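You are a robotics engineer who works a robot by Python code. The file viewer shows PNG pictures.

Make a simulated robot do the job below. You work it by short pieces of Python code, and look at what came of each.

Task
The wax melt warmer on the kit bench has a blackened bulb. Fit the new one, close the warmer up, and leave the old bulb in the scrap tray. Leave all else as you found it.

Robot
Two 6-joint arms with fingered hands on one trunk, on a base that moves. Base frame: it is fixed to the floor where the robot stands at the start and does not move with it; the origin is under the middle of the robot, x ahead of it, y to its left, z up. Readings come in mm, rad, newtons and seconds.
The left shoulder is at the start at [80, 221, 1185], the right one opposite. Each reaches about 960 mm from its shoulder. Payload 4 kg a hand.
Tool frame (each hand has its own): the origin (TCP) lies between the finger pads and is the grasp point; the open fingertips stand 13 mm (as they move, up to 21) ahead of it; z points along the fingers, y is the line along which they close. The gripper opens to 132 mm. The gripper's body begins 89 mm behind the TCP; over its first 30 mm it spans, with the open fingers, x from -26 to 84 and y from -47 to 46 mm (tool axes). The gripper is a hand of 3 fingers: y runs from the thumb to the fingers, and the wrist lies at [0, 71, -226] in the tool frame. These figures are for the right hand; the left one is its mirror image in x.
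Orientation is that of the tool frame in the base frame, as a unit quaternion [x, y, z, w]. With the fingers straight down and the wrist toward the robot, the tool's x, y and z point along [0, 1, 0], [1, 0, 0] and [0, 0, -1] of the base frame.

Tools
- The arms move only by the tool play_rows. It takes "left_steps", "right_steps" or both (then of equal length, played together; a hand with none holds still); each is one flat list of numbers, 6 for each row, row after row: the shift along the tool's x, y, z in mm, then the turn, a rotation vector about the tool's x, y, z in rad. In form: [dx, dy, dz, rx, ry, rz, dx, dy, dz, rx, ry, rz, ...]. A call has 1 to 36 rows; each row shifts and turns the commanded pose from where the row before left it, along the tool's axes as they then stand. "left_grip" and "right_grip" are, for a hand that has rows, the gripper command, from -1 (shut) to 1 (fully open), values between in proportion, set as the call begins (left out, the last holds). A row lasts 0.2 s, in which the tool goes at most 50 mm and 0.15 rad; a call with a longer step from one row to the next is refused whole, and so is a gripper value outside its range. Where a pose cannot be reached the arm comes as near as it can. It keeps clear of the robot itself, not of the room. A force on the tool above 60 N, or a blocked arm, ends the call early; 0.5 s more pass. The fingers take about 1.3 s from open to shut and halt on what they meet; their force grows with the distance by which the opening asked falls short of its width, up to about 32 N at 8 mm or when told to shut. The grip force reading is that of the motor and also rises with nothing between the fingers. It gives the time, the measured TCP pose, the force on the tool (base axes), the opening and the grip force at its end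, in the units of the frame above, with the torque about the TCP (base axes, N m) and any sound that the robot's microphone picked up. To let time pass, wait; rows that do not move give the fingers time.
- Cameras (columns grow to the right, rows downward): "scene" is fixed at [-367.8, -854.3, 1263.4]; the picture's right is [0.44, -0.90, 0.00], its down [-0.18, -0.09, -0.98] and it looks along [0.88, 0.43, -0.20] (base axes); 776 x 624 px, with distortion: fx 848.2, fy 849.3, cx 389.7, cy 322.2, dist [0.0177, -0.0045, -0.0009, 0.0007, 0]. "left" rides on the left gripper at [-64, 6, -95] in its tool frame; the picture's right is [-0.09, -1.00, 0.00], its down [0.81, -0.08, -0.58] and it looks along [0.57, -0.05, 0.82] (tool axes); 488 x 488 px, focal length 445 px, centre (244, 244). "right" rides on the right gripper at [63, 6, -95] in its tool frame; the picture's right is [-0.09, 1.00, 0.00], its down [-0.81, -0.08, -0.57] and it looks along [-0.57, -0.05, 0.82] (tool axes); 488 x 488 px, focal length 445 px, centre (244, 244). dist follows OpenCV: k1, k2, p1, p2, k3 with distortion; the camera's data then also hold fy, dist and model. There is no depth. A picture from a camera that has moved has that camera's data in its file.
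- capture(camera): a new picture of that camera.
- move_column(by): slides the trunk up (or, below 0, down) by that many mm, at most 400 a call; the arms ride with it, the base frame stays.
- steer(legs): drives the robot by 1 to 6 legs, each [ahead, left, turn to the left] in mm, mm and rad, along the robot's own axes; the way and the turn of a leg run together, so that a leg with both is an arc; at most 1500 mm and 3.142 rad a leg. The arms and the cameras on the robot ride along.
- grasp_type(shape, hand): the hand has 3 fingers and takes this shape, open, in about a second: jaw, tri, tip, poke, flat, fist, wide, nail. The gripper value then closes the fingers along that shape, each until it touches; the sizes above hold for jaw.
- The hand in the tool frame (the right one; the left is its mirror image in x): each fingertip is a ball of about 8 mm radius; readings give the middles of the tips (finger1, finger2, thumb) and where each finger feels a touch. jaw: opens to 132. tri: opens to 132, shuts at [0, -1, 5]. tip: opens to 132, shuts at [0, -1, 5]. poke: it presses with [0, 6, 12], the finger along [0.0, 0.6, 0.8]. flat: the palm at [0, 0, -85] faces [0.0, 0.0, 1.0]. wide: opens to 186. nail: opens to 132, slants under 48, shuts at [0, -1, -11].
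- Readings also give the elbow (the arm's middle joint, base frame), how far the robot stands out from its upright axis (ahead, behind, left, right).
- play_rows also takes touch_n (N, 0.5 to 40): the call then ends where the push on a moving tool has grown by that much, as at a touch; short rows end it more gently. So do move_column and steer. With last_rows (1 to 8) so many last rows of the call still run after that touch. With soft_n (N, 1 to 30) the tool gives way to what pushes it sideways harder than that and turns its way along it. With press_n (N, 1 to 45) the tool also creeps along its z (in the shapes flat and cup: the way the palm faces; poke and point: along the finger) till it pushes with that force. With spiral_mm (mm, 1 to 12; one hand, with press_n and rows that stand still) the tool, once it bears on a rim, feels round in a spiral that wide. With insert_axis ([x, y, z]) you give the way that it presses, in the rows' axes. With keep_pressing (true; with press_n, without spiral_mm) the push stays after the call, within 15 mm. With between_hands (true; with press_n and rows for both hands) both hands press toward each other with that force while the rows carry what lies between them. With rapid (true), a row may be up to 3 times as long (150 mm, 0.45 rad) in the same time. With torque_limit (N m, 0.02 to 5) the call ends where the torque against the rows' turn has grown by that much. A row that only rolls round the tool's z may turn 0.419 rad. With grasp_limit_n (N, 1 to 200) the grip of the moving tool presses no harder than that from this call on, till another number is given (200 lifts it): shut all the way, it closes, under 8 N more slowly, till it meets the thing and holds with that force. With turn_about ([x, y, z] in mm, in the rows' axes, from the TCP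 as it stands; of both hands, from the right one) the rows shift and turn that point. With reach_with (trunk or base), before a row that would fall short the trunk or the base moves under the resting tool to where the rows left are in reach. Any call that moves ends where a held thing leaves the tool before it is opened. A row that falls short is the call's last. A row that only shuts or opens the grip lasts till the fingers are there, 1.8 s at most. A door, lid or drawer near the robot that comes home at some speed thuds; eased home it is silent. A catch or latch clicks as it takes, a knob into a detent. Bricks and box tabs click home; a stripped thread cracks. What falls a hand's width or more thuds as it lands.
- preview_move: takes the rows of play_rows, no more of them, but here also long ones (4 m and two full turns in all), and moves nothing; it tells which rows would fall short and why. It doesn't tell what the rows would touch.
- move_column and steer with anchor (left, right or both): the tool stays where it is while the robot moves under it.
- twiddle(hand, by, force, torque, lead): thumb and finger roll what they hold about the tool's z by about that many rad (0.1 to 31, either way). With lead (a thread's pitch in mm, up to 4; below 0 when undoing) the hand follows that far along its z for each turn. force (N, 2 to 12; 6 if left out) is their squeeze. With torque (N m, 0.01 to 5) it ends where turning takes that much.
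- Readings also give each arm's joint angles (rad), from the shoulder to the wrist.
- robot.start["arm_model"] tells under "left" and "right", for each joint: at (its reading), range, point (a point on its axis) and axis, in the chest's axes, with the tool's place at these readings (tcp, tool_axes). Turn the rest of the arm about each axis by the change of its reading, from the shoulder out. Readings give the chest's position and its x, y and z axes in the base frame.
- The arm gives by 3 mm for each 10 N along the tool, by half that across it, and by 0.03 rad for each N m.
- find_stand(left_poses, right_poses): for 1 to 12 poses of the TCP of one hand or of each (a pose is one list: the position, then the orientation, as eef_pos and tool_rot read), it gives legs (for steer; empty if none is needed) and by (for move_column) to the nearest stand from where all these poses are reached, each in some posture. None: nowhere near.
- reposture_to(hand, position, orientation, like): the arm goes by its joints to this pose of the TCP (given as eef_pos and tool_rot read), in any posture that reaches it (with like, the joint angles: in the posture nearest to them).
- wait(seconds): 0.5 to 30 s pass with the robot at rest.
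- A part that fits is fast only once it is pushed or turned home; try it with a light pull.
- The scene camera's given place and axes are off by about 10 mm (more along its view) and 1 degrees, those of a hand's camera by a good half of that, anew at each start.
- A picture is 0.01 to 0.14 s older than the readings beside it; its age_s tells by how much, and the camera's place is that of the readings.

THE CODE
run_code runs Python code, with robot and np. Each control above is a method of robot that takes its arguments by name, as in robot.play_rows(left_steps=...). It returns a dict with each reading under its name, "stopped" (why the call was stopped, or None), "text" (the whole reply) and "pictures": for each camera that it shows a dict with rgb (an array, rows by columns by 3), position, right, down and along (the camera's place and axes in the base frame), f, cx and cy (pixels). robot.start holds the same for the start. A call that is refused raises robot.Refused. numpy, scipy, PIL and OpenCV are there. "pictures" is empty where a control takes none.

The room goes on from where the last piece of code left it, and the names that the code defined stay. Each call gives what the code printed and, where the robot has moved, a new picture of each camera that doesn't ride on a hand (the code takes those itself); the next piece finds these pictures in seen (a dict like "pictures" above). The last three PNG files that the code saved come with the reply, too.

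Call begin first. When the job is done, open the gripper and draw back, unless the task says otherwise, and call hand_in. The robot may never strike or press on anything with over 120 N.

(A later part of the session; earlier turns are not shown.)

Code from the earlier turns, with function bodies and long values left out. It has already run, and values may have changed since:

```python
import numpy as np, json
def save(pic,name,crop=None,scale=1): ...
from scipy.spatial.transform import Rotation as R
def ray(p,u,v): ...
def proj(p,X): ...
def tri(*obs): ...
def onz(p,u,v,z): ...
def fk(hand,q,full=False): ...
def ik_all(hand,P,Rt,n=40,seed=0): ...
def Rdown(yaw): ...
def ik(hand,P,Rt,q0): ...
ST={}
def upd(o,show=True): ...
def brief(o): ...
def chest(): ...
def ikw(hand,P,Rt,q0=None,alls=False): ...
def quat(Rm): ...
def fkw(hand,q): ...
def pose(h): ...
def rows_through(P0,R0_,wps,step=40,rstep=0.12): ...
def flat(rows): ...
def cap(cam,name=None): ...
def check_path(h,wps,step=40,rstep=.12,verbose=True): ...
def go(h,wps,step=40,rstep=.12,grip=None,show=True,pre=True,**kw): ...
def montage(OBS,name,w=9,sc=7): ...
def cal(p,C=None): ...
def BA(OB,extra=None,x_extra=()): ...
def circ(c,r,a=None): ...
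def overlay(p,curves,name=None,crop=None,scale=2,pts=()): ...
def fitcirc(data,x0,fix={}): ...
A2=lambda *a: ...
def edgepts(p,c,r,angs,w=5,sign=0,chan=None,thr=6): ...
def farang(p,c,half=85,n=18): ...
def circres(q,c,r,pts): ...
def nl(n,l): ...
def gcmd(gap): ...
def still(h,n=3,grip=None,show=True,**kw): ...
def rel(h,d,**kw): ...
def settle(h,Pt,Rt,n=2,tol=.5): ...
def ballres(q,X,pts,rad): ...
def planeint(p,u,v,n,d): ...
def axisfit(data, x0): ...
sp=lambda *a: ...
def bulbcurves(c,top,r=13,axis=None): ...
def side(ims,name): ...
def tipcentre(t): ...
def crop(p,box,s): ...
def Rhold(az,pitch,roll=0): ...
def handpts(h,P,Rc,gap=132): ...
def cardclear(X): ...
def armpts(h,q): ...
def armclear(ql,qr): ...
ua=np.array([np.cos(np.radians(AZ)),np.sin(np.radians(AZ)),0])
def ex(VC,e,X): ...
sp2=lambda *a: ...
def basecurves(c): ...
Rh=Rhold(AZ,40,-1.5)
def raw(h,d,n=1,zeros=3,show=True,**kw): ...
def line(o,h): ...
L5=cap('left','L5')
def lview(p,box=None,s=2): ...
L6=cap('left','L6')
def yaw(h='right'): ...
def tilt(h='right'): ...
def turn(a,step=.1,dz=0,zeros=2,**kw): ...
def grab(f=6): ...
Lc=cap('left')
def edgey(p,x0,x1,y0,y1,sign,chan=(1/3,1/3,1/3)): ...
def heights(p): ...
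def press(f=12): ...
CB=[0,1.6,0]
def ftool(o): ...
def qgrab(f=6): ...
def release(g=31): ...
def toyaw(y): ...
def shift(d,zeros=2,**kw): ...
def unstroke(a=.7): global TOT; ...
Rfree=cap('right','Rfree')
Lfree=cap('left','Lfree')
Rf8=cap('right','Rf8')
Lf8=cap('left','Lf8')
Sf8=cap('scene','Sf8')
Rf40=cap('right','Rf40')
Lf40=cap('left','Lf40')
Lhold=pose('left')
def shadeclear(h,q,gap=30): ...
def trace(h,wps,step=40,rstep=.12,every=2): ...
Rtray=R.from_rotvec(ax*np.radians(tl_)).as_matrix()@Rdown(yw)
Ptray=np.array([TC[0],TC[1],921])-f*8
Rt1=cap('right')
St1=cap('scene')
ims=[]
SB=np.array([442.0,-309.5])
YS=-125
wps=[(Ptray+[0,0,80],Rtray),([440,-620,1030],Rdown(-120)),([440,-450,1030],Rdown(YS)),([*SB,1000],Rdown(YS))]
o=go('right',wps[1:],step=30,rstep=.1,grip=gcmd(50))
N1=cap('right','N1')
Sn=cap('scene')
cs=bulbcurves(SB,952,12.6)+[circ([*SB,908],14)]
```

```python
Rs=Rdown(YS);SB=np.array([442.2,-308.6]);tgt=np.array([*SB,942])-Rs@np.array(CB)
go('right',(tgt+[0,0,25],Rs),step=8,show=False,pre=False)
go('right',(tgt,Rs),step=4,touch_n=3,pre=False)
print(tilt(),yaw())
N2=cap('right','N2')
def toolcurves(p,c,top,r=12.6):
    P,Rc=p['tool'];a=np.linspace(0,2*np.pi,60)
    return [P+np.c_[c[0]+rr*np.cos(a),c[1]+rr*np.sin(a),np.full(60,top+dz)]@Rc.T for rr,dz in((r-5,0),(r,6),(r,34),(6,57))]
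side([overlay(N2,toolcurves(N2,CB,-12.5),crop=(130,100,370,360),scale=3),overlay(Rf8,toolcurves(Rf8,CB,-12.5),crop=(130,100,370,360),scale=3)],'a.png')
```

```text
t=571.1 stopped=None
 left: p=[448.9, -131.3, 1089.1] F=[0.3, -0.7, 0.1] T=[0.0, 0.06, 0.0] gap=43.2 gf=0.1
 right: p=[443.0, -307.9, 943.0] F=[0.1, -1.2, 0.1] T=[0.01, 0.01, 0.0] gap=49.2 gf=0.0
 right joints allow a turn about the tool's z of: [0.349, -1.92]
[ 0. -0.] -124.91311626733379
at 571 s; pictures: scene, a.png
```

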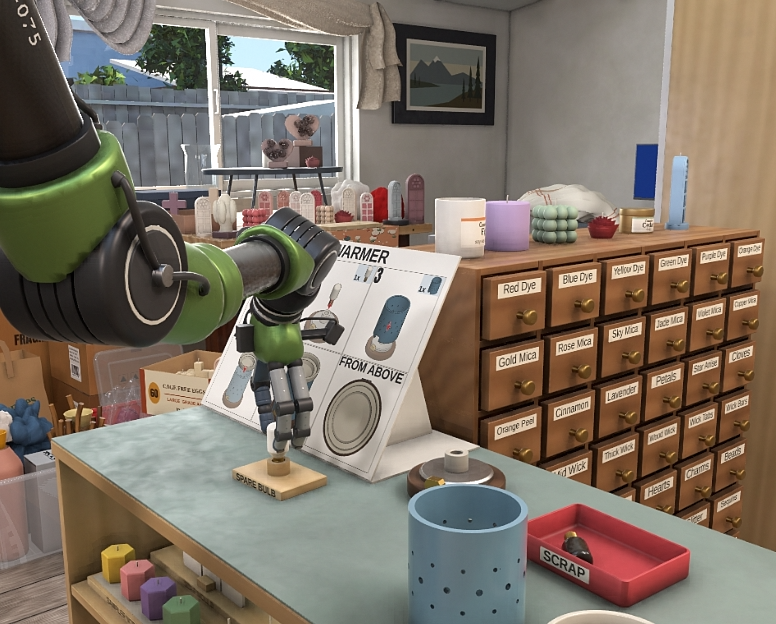

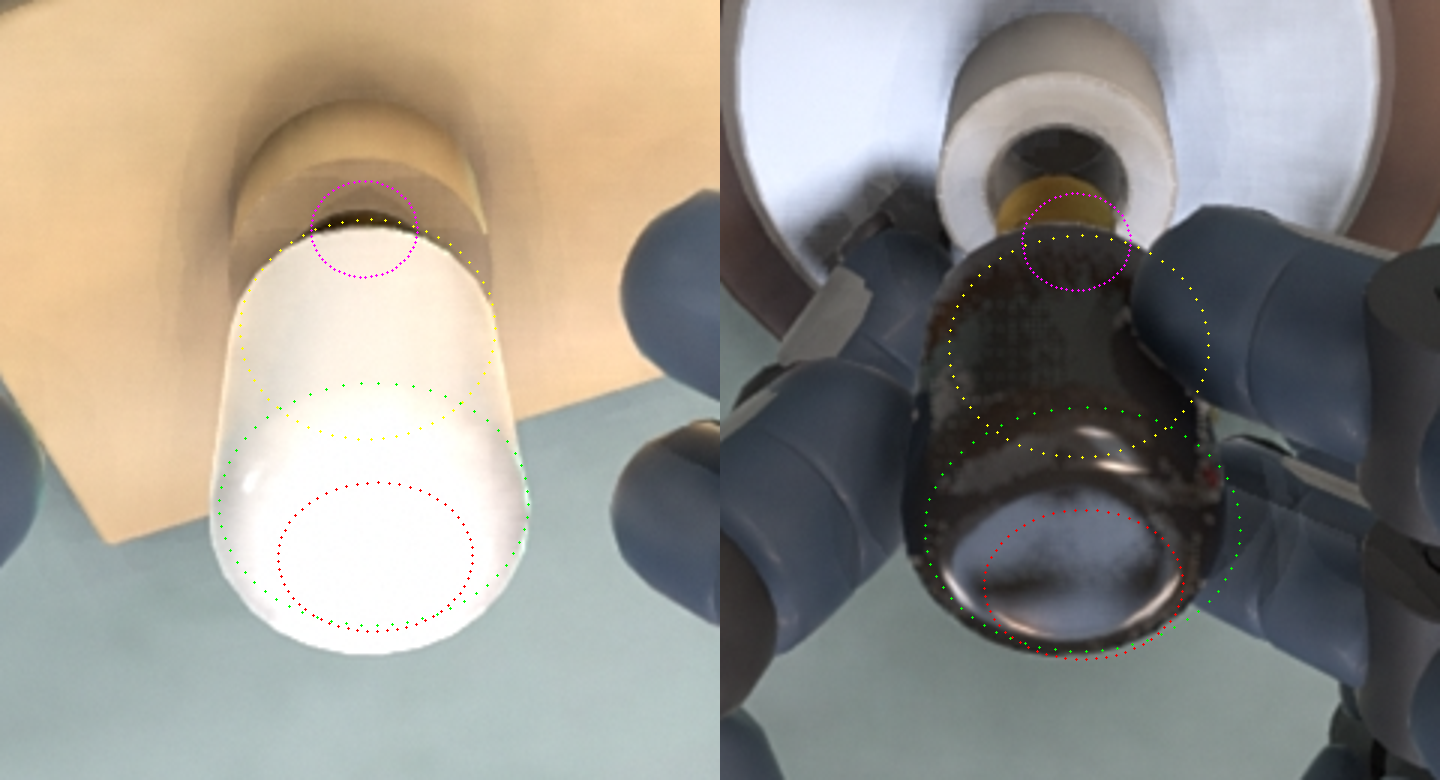

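```python
shift([0,.8,0]);release(30)
o,c=qgrab();line(o,'right');print(c,ftool(o))
N3=cap('right','N3')
o=upd(robot.play_rows(right_steps=[0,0,-1,0,0,0]*6+[0]*18,touch_n=2.5),False);line(o,'right');print(o['stopped'])
N4=cap('right','N4');Sn2=cap('scene')
side([crop(N3,(130,100,370,360),2),crop(N4,(130,100,370,360),2),crop(Sn2,(230,400,330,510),5)],'a.png')
```

```text
right [443.4, -308.7, 943.3] F [0.09, -0.07, 0.02] T [0.04, -0.03, -0.02] gap 18.6 gf 6.2 touch [[7.2, 13.0, 4.9], [-9.5, 12.5, 5.0], [-0.9, -9.9, 3.4]] []
[-1.4  2.4] [ 0.1  0.  -0. ]
right [441.9, -309.5, 949.7] F [-0.18, 0.1, -0.12] T [-0.01, 0.01, -0.02] gap 18.0 gf 6.5 touch [[6.7, 13.1, 4.9], [-9.0, 13.4, 4.8], [-0.1, -9.7, 3.5]] []
None
at 578 s; pictures: scene, a.png
```

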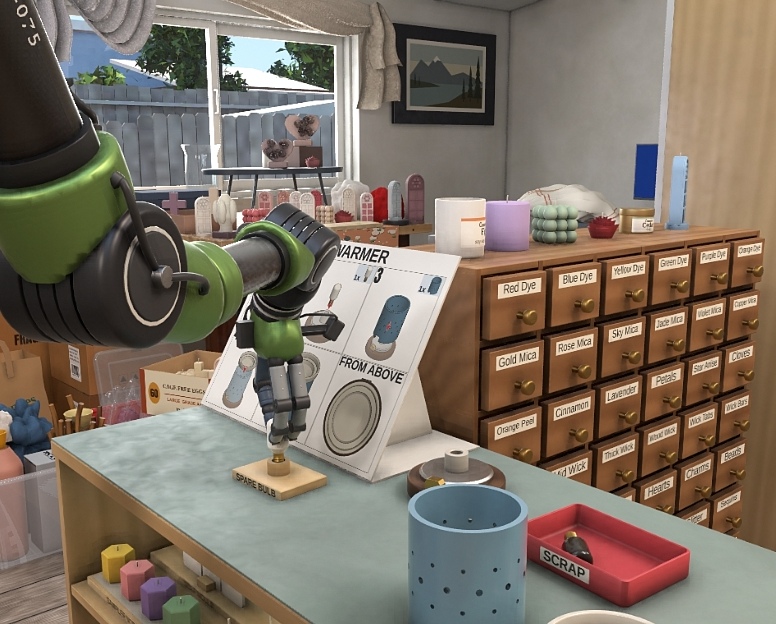

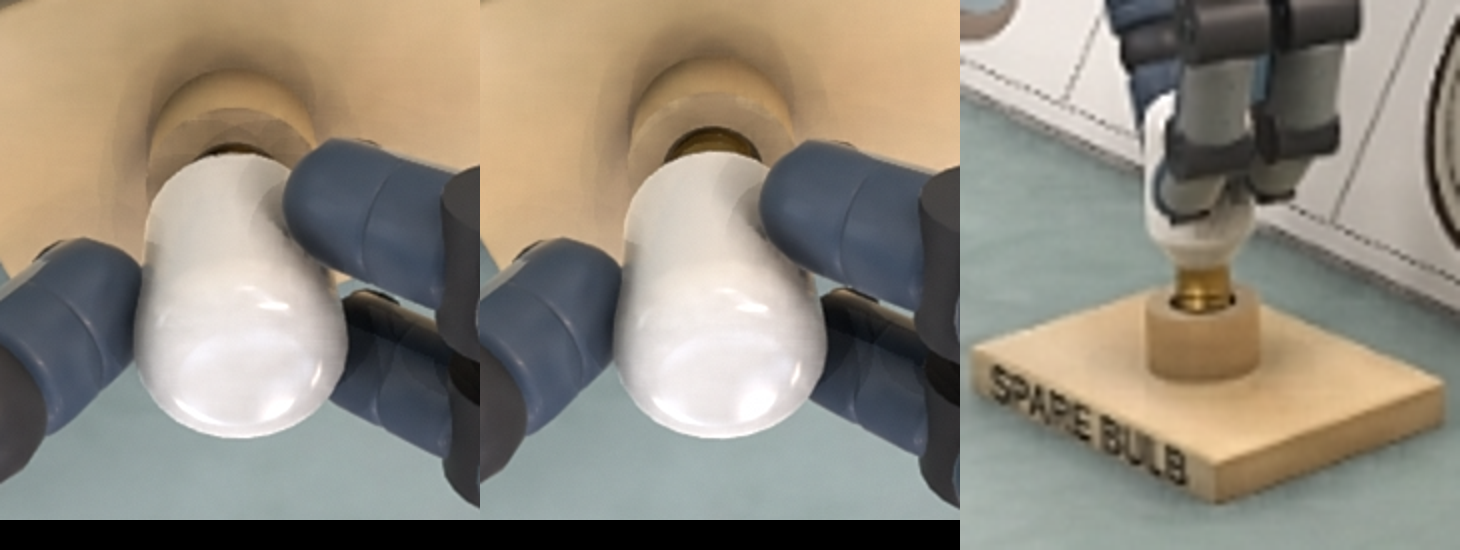

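```python
o=upd(robot.play_rows(right_steps=[0,0,-2,0,0,0]*12+[0]*12,touch_n=2.5),False);line(o,'right');print(o['stopped'])
assert not o['stopped']
P,_=pose('right')
YI=-112
wps=[([P[0],P[1],1020],Rdown(YS)),([450,-480,1020],Rdown(YS)),([502.5,-515.5,1012],Rdown(YI))]
trace('right',wps,every=2)
o=go('right',wps,step=20,rstep=.07)
N5=cap('right','N5');side([crop(N5,(0,0,488,488),1.5),crop(Rf40,(0,0,488,488),1.5)],'a.png')
```

```text
right [442.7, -308.6, 972.8] F [-0.11, 0.17, -0.15] T [0.02, -0.03, -0.02] gap 18.7 gf 5.5 touch [[6.9, 13.7, 4.9], [-9.2, 13.3, 5.5], [0.1, -10.4, 3.5]] []
None
[ 443. -309.  996.] [-0.53  0.36  0.    1.4  -2.63  1.28 -0.85] True shade 235 card 93
[ 444. -343. 1020.] [-0.46  0.36  0.    1.46 -2.61  1.37 -0.87] True shade 229 card 92
[ 447. -411. 1020.] [-0.33  0.37  0.    1.45 -2.55  1.44 -0.99] True shade 200 card 67
[ 450. -480. 1020.] [-0.2   0.4   0.    1.4  -2.51  1.49 -1.1 ] True shade 156 card 61
[ 502. -515. 1012.] [-0.15  0.64  0.    0.99 -2.45  1.53 -1.42] True shade 182 card 34
t=584.6 stopped=None
 left: p=[448.9, -131.8, 1089.2] F=[-0.7, 0.2, 0.0] T=[-0.01, -0.01, -0.02] gap=43.2 gf=0.0
 right: p=[501.4, -517.3, 1012.3] F=[-1.0, -0.2, -1.1] T=[-0.01, 0.0, 0.05] gap=18.7 gf=5.9
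 right_touch: [[6.6, 13.1, 4.6], [-9.2, 13.1, 4.5], [0.0, -10.3, 4.4]]
 right joints allow a turn about the tool's z of: [0.873, -0.873]
at 585 s; pictures: scene, a.png
```

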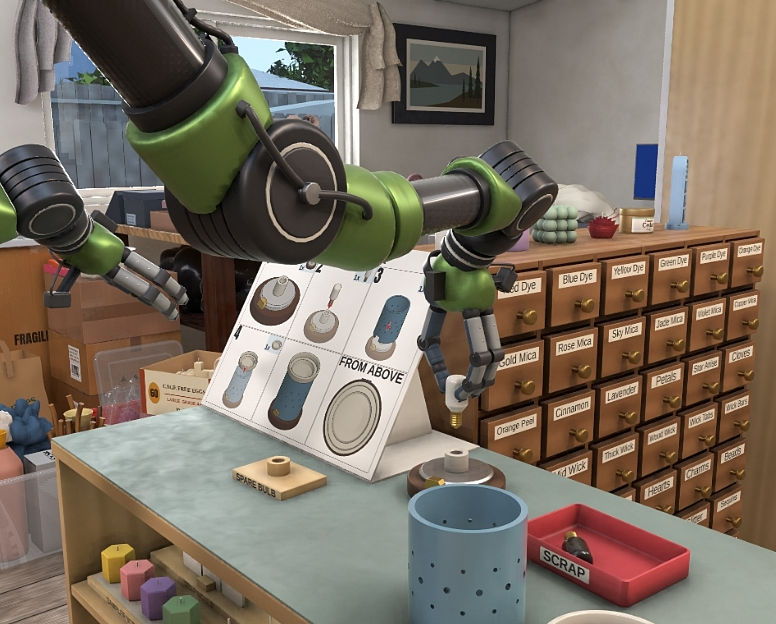

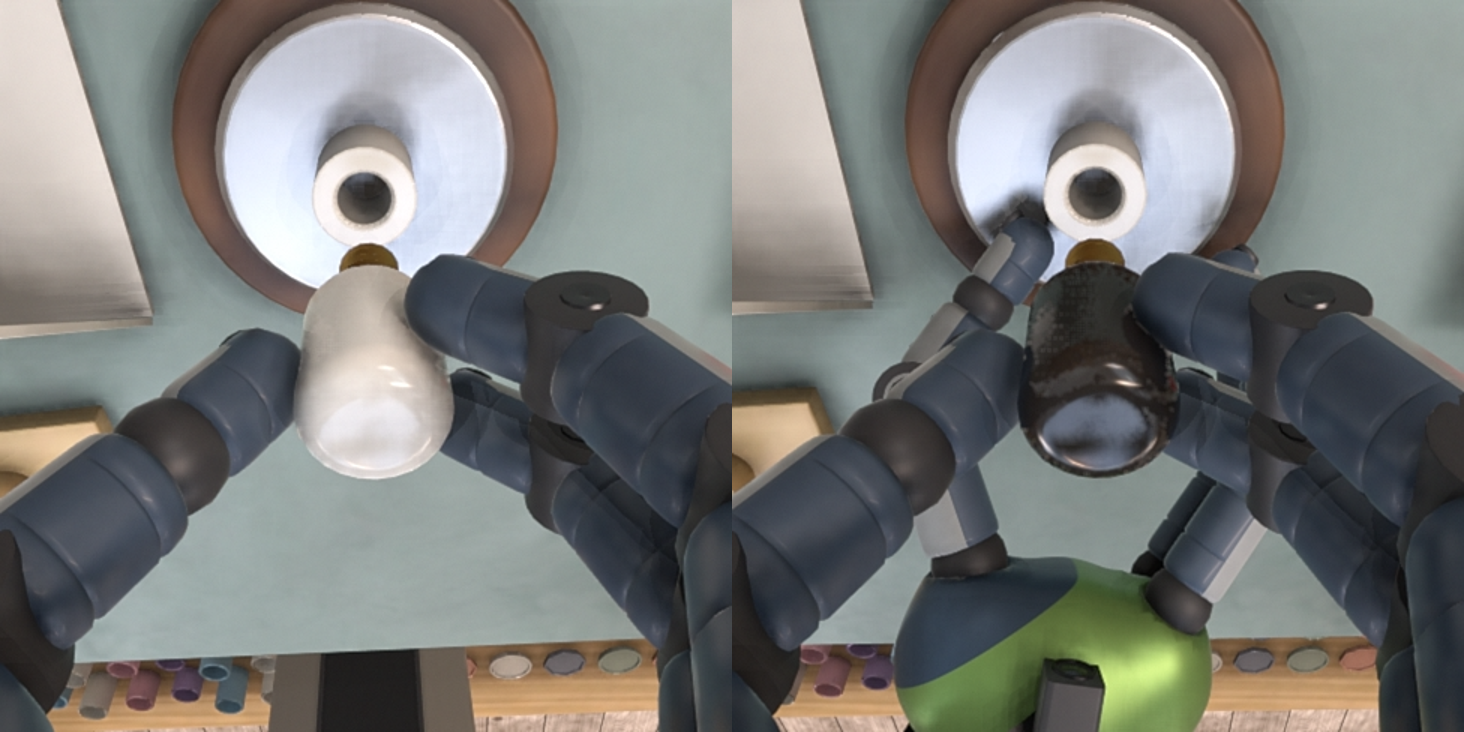

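```python
Ph=np.array([471.8,-509.8,923.3]);Rh2=Lhold[1]
print(R.from_matrix(Rh.T@Rh2).as_rotvec())
go('left',[([430,-360,1065],Rh2),(Ph+ua*80+[0,0,90],Rh2),(Ph+ua*50+[0,0,30],Rh2)],step=25,show=False)
go('left',[(Ph+ua*15+[0,0,12],Rh2),(Ph+[0,0,8],Rh2)],step=5,touch_n=3)
L7=cap('left','L7');side([lview(L7,s=1.5),lview(Lf40,s=1.5)],'a.png')
```

```text
[-0.001  0.018  0.02 ]
t=592.8 stopped=None
 left: p=[469.9, -509.1, 931.9] F=[0.0, 0.2, 0.5] T=[-0.04, 0.02, -0.02] gap=43.2 gf=0.1
 right: p=[500.6, -516.9, 1012.9] F=[0.0, -0.5, -0.6] T=[-0.02, 0.05, -0.02] gap=18.8 gf=6.2
 right_touch: [[6.4, 11.7, 4.6], [-8.4, 12.9, 5.3], [0.3, -9.5, 4.3]]
 left joints allow a turn about the tool's z of: [1.745, -3.84]
at 593 s; pictures: scene, a.png
```

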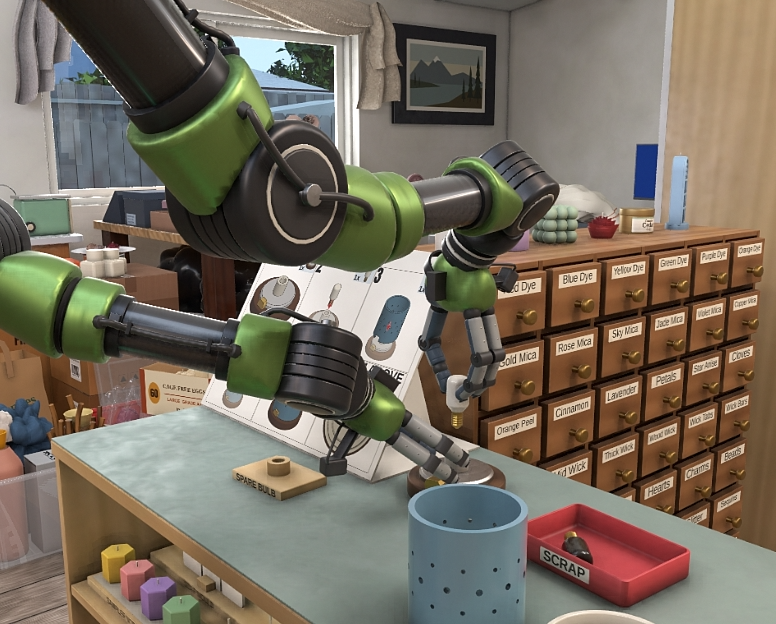

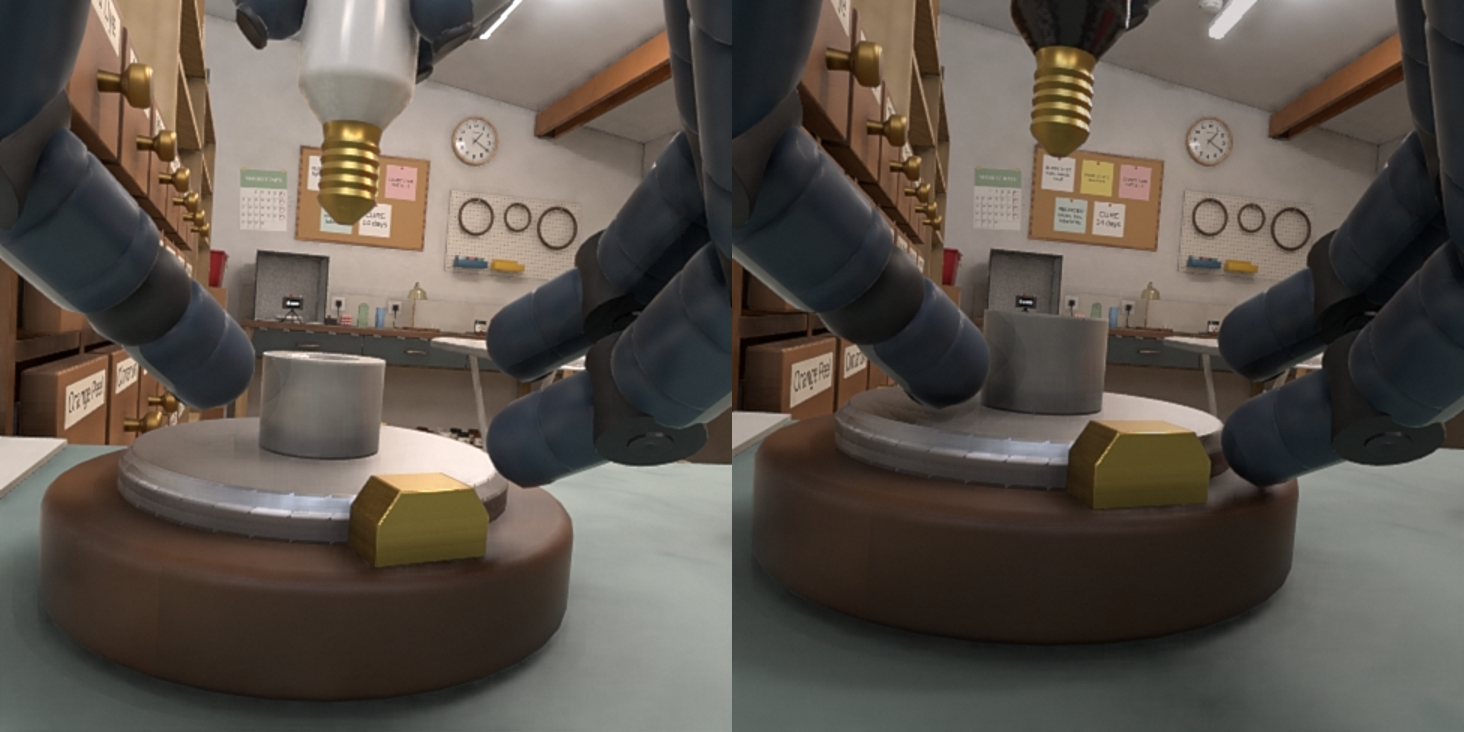

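```python
raw('left',-ua*2.2,n=2,show=False)
o=raw('left',[0,0,-12],n=14,zeros=0,touch_n=2.5,show=False);line(o,'left')
o=press(12)
L8=cap('left','L8');side([lview(L8,s=1.5),lview(Lf40,s=1.5)],'a.png')
```

```text
t=597.2 stopped=stopped in row 14 (left hand): the force on the tool changed by as much as was asked; the commanded pose now lies on the row's line, as far along as the tool got
 left: p=[472.2, -511.3, 922.3] F=[-0.5, -0.8, 1.2] T=[0.07, -0.04, 0.03] gap=43.6 gf=0.0
 right: p=[500.8, -517.0, 1012.9] F=[-0.2, 0.2, 0.1] T=[0.0, 0.01, 0.01] gap=19.0 gf=6.0
 left_touch: [None, None, [-5.3, -33.4, 15.2]]
 right_touch: [[7.4, 11.6, 5.3], [-9.8, 12.9, 5.5], [-0.2, -10.5, 4.2]]
 left joints allow a turn about the tool's z of: [1.745, -3.84]
 stopped in row 14 (left hand): the force on the tool changed by as much as was asked; the commanded pose now lies on the row's line, as far along as the tool got
left [472.2, -511.3, 922.3] F [-0.5, -0.8, 1.2] T [0.07, -0.04, 0.03] gap 43.6 gf 0.0 touch [None, None, [-5.3, -33.4, 15.2]] []
left [471.5, -512.2, 924.4] F [-0.53, 0.83, 11.51] T [-0.07, 0.06, 0.0] gap 43.0 gf 0.1 touch [[-16.4, 28.3, 14.1], None, [-5.2, -34.1, 15.3]] []
None
left [471.6, -512.1, 924.4] F [-0.09, 1.74, 11.19] T [-0.06, 0.04, 0.01] gap 43.0 gf 0.0 touch [[-15.5, 28.9, 14.5], None, [-5.4, -33.3, 14.8]] []
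at 600 s; pictures: scene, a.png
```

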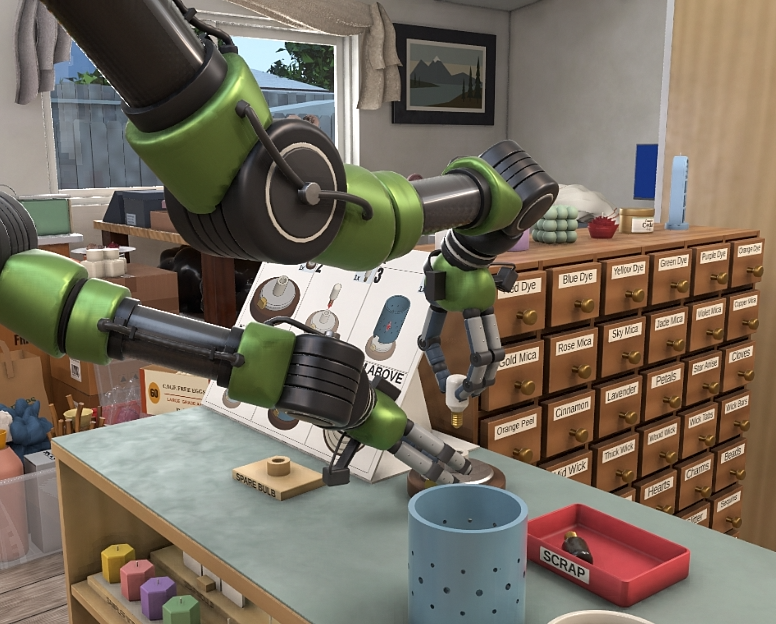

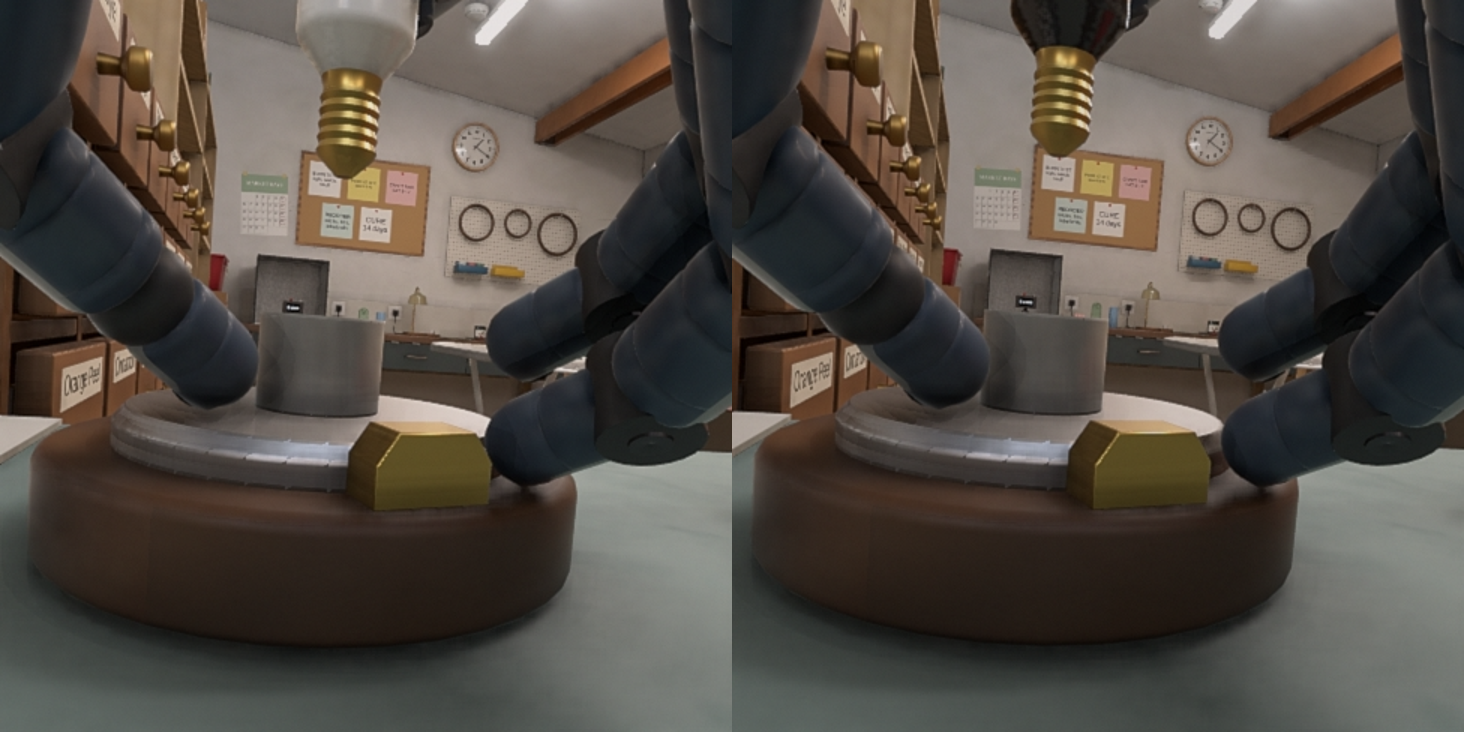

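```python
o=upd(robot.play_rows(right_steps=[0,-2/9,26/9,0,0,0]*9+[0]*12,touch_n=2),False);line(o,'right');print(tilt(),yaw())
L9=cap('left','L9');N6=cap('right','N6');Sn3=cap('scene')
side([lview(L9,(130,0,300,290),3),lview(Lf8,(130,0,300,290),3)],'a.png')
side([crop(N6,(160,80,330,330),3),crop(Rf8,(160,80,330,330),3)],'b.png')
side([crop(Sn3,(430,395,485,480),8),crop(Sf8,(430,395,485,480),8)],'c.png')
```

```text
right [501.4, -515.8, 984.8] F [-0.26, 0.1, -0.08] T [0.04, 0.01, 0.02] gap 18.6 gf 5.8 touch [[7.1, 12.0, 5.0], [-9.4, 13.3, 5.0], [0.1, -9.9, 3.7]] []
[0.001 0.006] -112.26041757944346
at 603 s; pictures: scene, a.png, b.png, c.png
```

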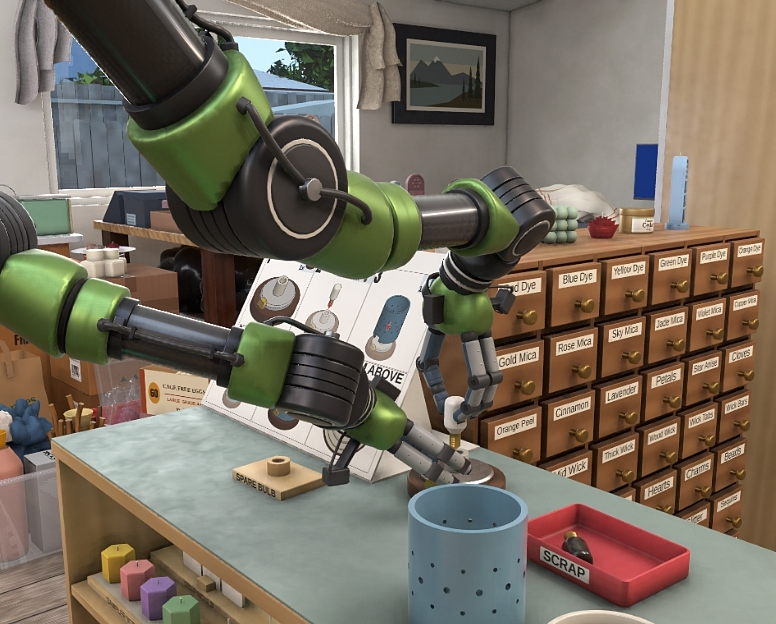

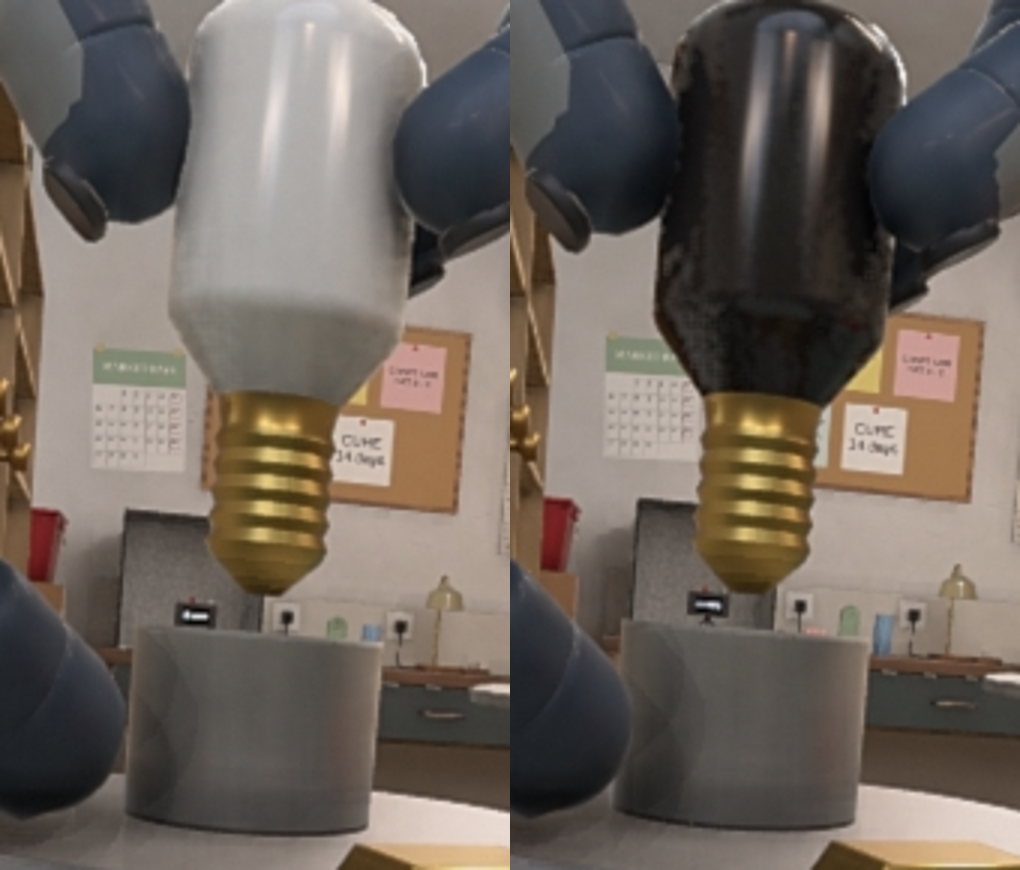

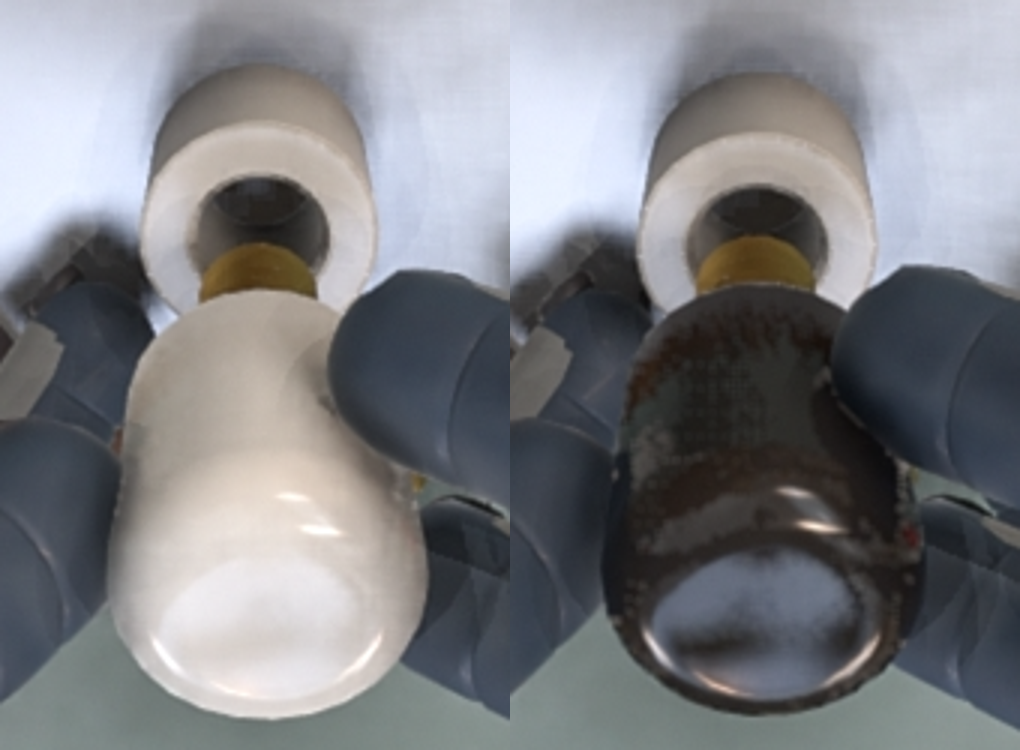

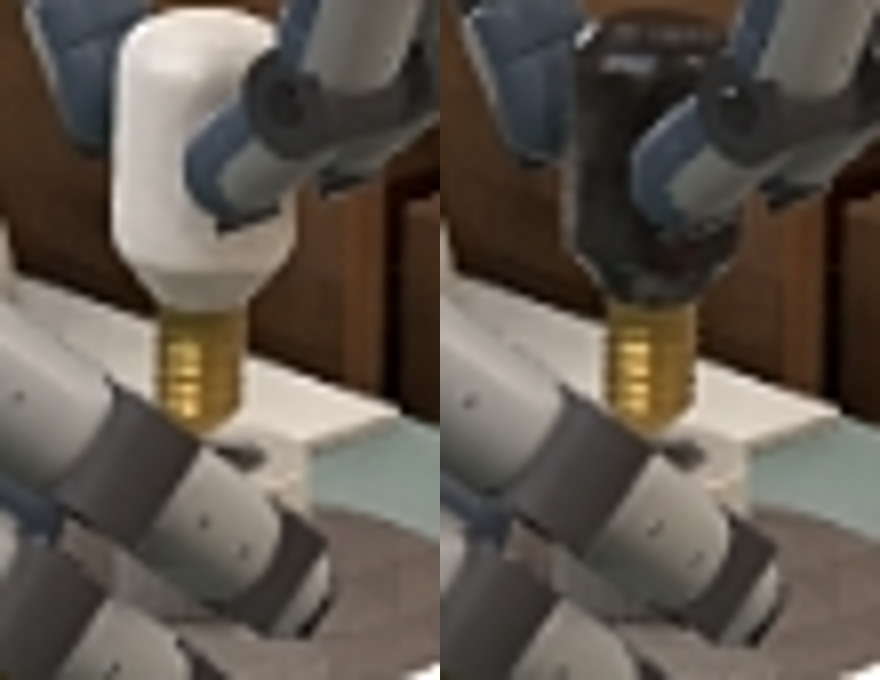

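```python
shift([1.7,0,0])
o=upd(robot.play_rows(right_steps=[0,0,.7,0,0,0]*11+[0]*18,touch_n=2),False);line(o,'right');print(o['stopped'],ftool(o))
La=cap('left');Na=cap('right')
if not o['stopped']:
    o=upd(robot.play_rows(right_steps=[0,0,.5,0,0,0]*16+[0]*18,touch_n=2),False);line(o,'right');print(o['stopped'],ftool(o))
o=still('right',3,show=False);print(ftool(o))
Lb=cap('left');Nb=cap('right');print(heights(Lb))
side([lview(La,(130,0,300,290),2.6),lview(Lb,(130,0,300,290),2.6),lview(Lfree,(130,0,300,290),2.6)],'a.png')
side([crop(Na,(160,80,330,330),2.6),crop(Nb,(160,80,330,330),2.6),crop(Rfree,(160,80,330,330),2.6)],'b.png')
```

```text
right [503.4, -515.9, 979.6] F [0.15, -0.12, -0.4] T [0.02, 0.05, 0.01] gap 18.6 gf 5.9 touch [[7.8, 12.1, 5.0], [-8.4, 13.5, 5.2], [-0.2, -10.8, 4.7]] []
None [0.2 0.1 0.4]
right [502.2, -515.8, 973.6] F [2.7, -1.5, -0.8] T [-0.04, -0.05, 0.02] gap 18.5 gf 5.6 touch [[6.8, 13.2, 5.3], [-8.8, 12.9, 5.6], [0.0, -10.6, 4.4]] []
stopped in row 12 (right hand): the force on the tool changed by as much as was asked; the commanded pose now lies on the row's line, as far along as the tool got [3.1 0.4 0.8]
[ 2.4 -0.1  0.8]
(np.float64(43.83), np.float64(278.47), np.float64(234.64))
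at 611 s; pictures: scene, a.png, b.png
```

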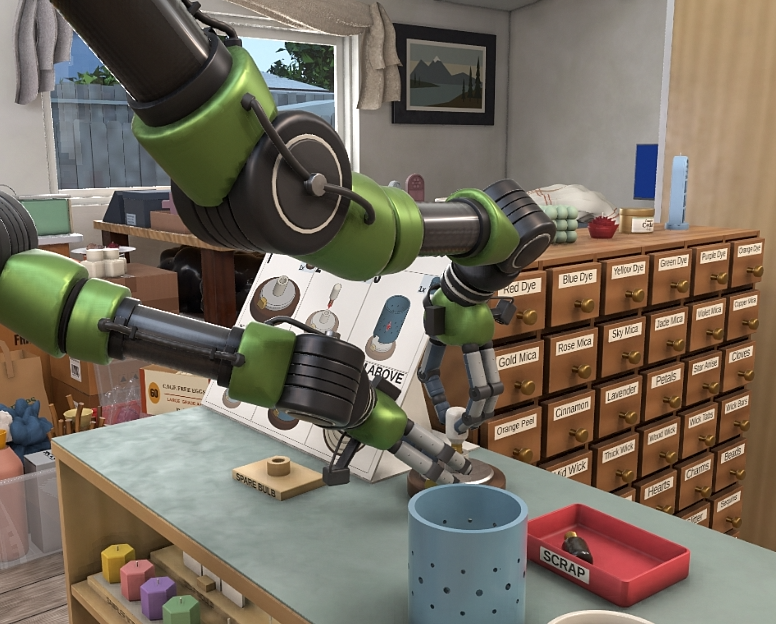

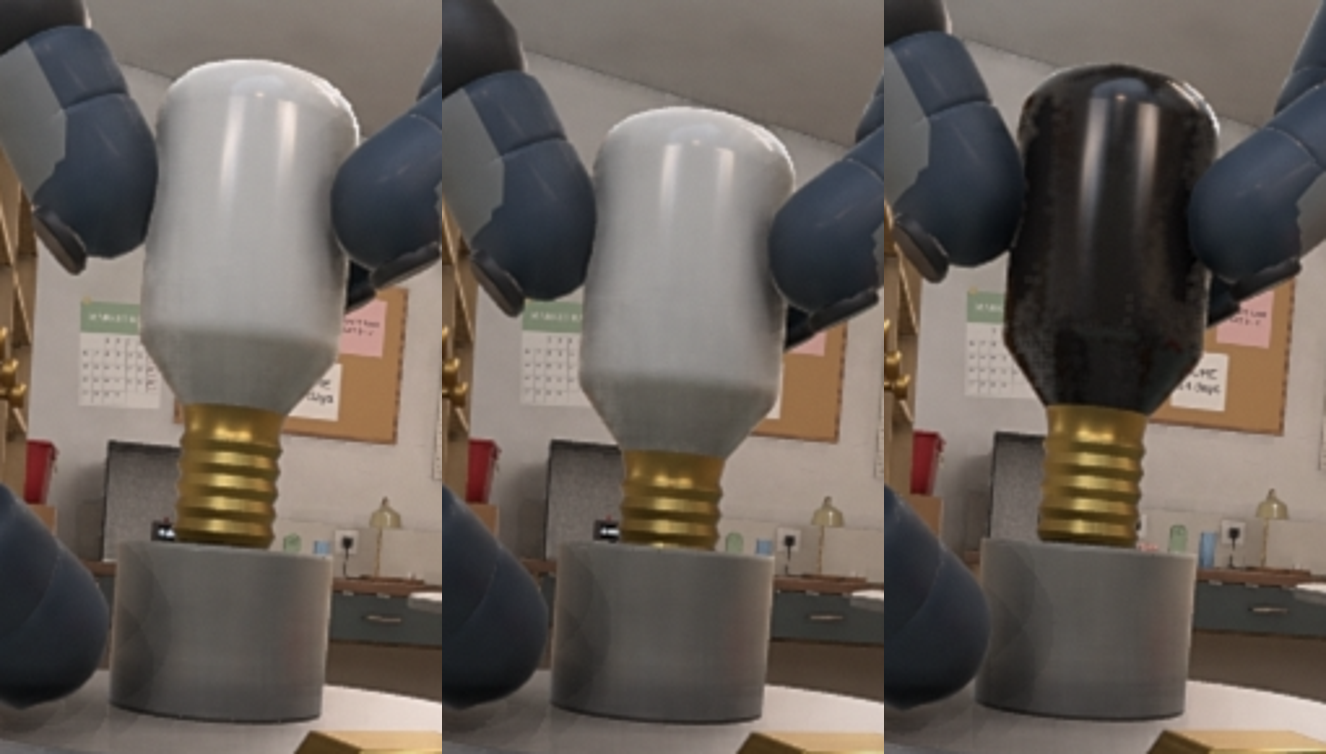

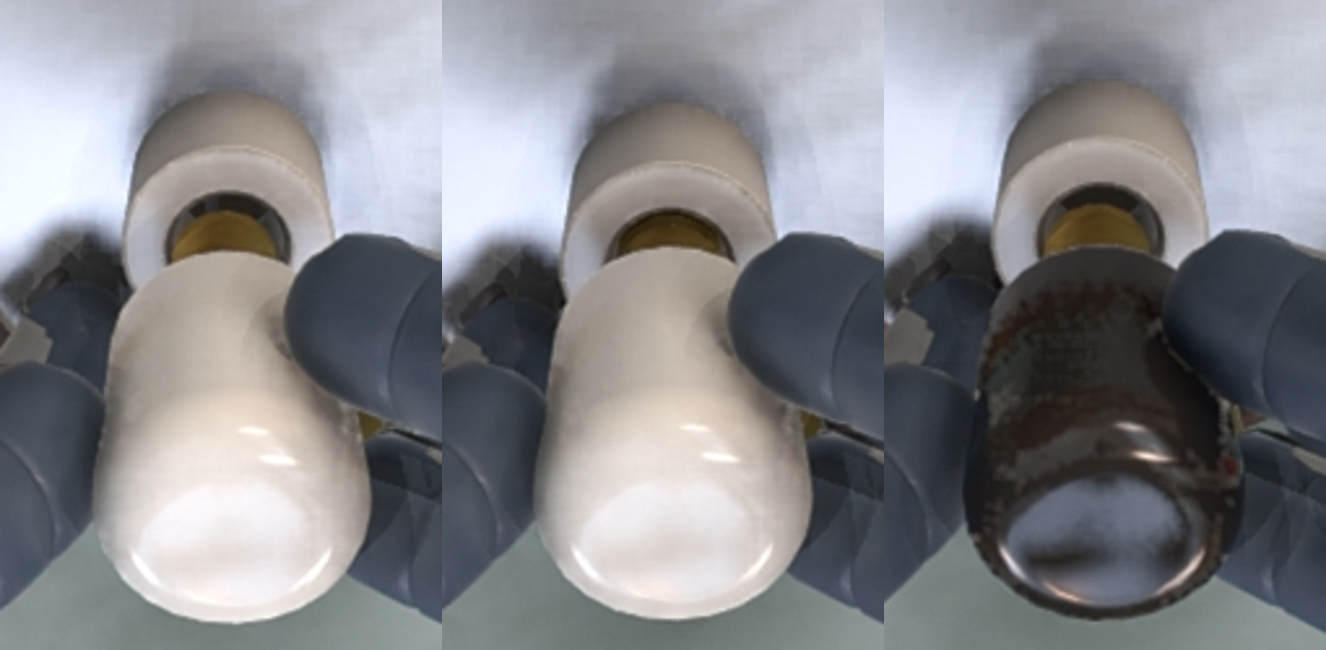

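```python
def hb(p):
    g=np.rot90(p['rgb'],2).astype(float)
    # socket centre column
    sat=(g[...,0]-g[...,2])/(g[...,0]+g[...,2]+10)
    row=sat[203:207,180:260].mean(0)>.25;xs=np.nonzero(row)[0]+180;xc=int(round(np.median(xs)))
    y=np.maximum(g[...,0]-g[...,2],0)/(g[...,0]+g[...,2]+10)
    v=y[:,xc-4:xc+9].mean(1);d=np.diff(v)[150:204];i=np.argmax(d);lo,hi=max(0,i-2),min(len(d),i+3);w=np.maximum(d[lo:hi],0)
    top=151+(w*np.arange(lo,hi)).sum()/w.sum();sb=edgey(p,xc-14,xc+6,268,284,1)
    return round(float(sb-top),2)
print('old seated',hb(L6),hb(L5),hb(Lc),'old free+5',hb(Lfree),'new',hb(La),hb(Lb))
shift([.5,0,0])
o=turn(.7,step=.05,zeros=3,turn_about=[-1,2.4,0],press_n=3,torque_limit=.12);line(o,'right');print(ftool(o),yaw(),hb(cap('left')))
o=shift([0,0,-2.5],zeros=3);print('pull',ftool(o),hb(cap('left')))
Lb=cap('left');lview(Lb).save('a.png')
```

```text
old seated 79.87 79.74 79.33 old free+5 80.34 new 90.57 81.75
right [504.0, -517.3, 971.7] F [1.17, -1.7, 3.05] T [-0.01, 0.0, 0.02] gap 19.0 gf 6.2 touch [[6.9, 12.4, 4.4], [-8.8, 12.8, 5.0], [-0.2, -10.6, 3.5]] []
[ 2.  -0.3 -3.1] -152.26214562150392 80.56
pull [ 2.5 -0.2 -0.3] 80.72
at 617 s; pictures: scene, a.png
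```

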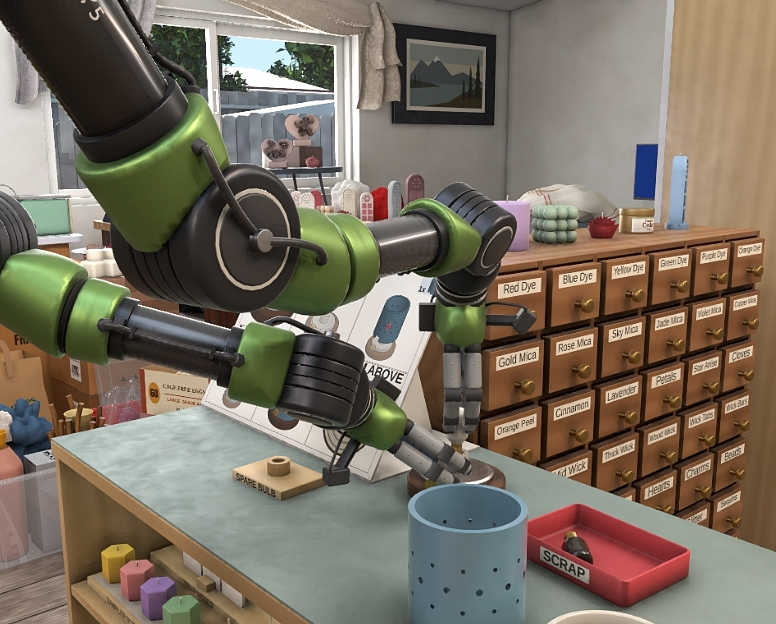

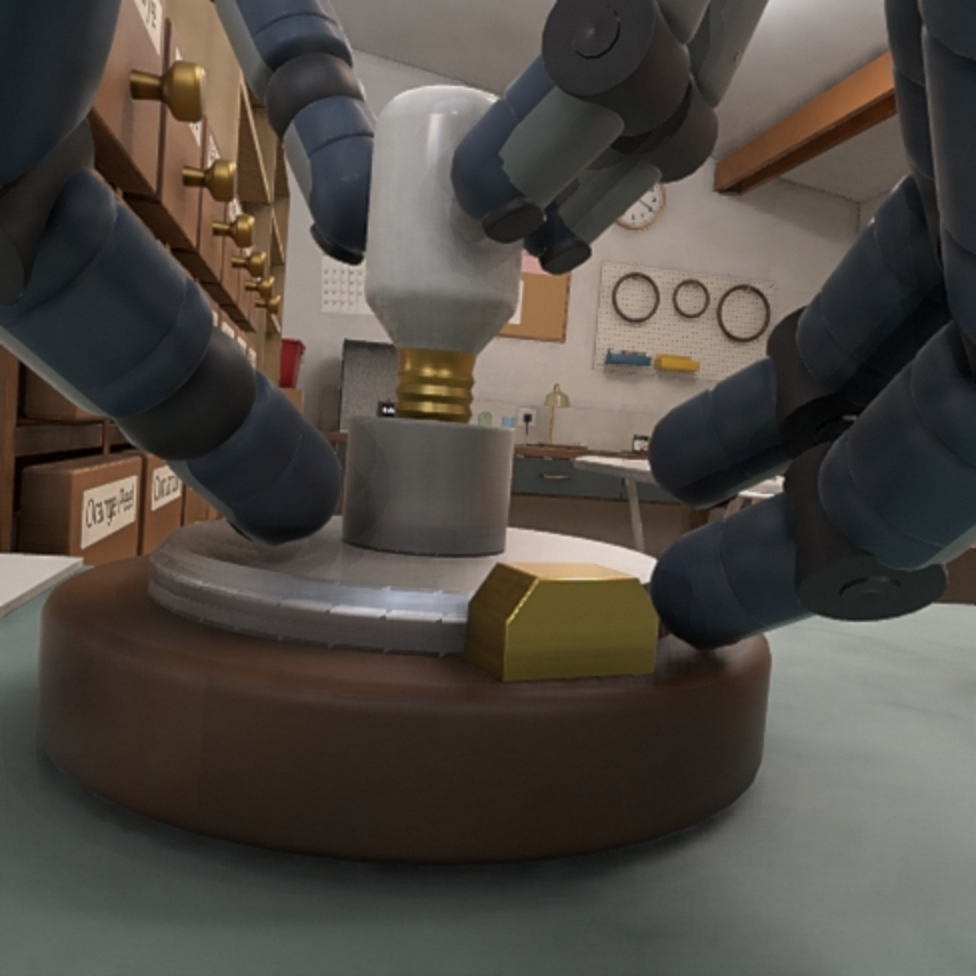

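```python
def hb(p):
    g=np.rot90(p['rgb'],2).astype(float)
    y=((g[...,0]+g[...,1])/2-g[...,2])/(g.sum(2)/3+15)
    xs=np.nonzero(y[203:207,180:260].mean(0)>.4)[0]+180;xc=int(round(np.median(xs)))
    v=y[:,xc-8:xc+11].mean(1);i=140+np.argmax(v[140:212]>.3)
    top=i-1+.5+(.3-v[i-1])/(v[i]-v[i-1]);sb=edgey(p,xc-14,xc+6,268,284,1)
    return round(float(sb-top),2)
print('old seated',hb(L6),hb(L5),hb(Lc),'old free+5',hb(Lfree),'new',hb(La),hb(Lb))
for i in range(3):
    o=shift([0,0,-1.2],zeros=3);print('pull',ftool(o),hb(cap('left')))
    if ftool(o)[2]>2: break
```

```text
old seated 79.28 79.3 79.31 old free+5 122.0 new 122.24 103.6
pull [ 2.8 -1.3  2.9] 103.71
at 618 s; pictures: scene
```

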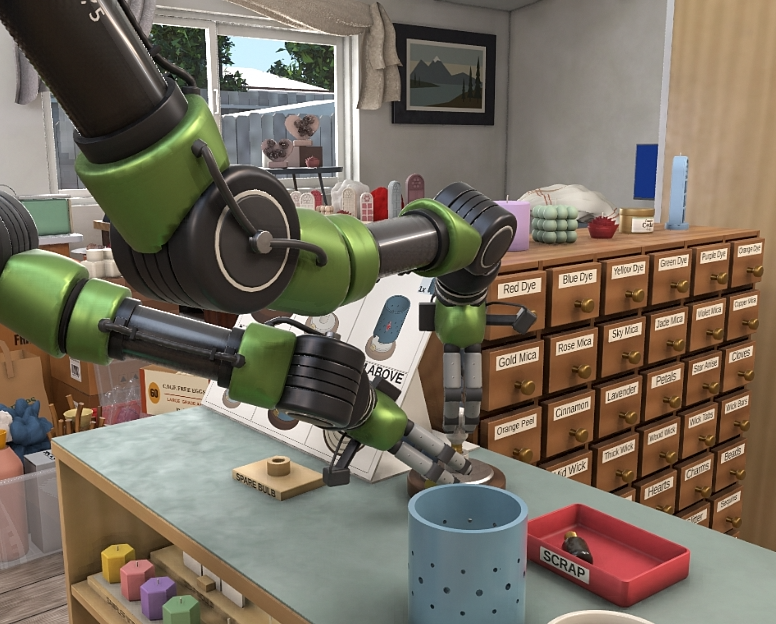

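```python
shift([0,0,1.5]);release();shift([.5,0,1])
IN=.7
def instroke(a=.7,f=6,lim=.1):
    global IN
    turn(np.radians(yaw()+111),step=.14,turn_about=CB)
    o,c=qgrab(f);f0=ftool(o);y0=yaw()
    o=turn(a,step=.07,dz=a*2.8/6.283,zeros=3,turn_about=CB,torque_limit=lim);IN+=np.radians(y0-yaw())
    h=hb(cap('left'));stop=o['stopped']
    print(f'in {IN:.1f} c',c,'f',f0,ftool(o),'tz',o['right_torque'][2],'h',h,'z',o['right_eef_pos'][2],'L',o['left_mean force'][2] if 'left_mean force' in o else None,'tilt',tilt(),[l for l in o['text'].split('\n') if 'sound' in l])
    release()
    zt=963.5+(h-79.3)*.32
    d=np.r_[(c-CB[:2])*.5,(ST['right_eef_pos'][2]-zt)*.5]
    if np.linalg.norm(d)>.5: shift(d,zeros=1)
    return h,stop
for k in range(9):
    h,stop=instroke()
    if stop or h<83: break
Lb=cap('left');lview(Lb).save('a.png')
```

```text
in 1.4 c [-1.1  2.4] f [ 0.1 -0.8  0.1] [-1.  -0.5  0.1] tz 0.01 h 102.85 z 971.6 L 12.07 tilt [0.002 0.003] []
in 2.1 c [1.  1.5] f [ 0.4  1.  -0.2] [-0.   0.6 -0.1] tz -0.02 h 101.72 z 971.4 L 12.02 tilt [0.003 0.01 ] []
in 2.8 c [-0.4  1.8] f [ 0.   0.1 -0.1] [1.1 0.5 0.8] tz 0.06 h 100.92 z 970.5 L 12.19 tilt [0.002 0.003] []
in 3.5 c [0.2 1.5] f [0.1 0.7 0.2] [0.1 0.3 0. ] tz 0.03 h 100.01 z 970.6 L 11.88 tilt [0.005 0.004] []
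in 4.2 c [-0.6  1.8] f [-0.4 -0.4  0. ] [ 1.   0.7 -0.1] tz 0.04 h 98.99 z 969.7 L 12.0 tilt [0.002 0.011] []
in 4.9 c [-0.3  2. ] f [-0.1  0.6  0.2] [ 0.4  0.4 -0.5] tz 0.03 h 97.95 z 970.0 L 12.63 tilt [-0.     0.012] []
in 5.6 c [0.2 2.1] f [ 0.7 -0.5 -0.1] [ 0.4  0.3 -0.3] tz 0.03 h 96.94 z 969.3 L 11.9 tilt [-0.     0.007] []
in 6.3 c [-0.4  1.2] f [ 0.5 -1.3 -0. ] [-0.2 -0.2  0.2] tz 0.02 h 95.71 z 969.4 L 12.04 tilt [-0.     0.007] []
in 7.0 c [0.7 1.4] f [-0.2 -0.5 -0.2] [-0.8 -1.   0.2] tz 0.0 h 95.03 z 967.2 L 11.68 tilt [0.002 0.008] []
at 700 s; pictures: scene, a.png
```

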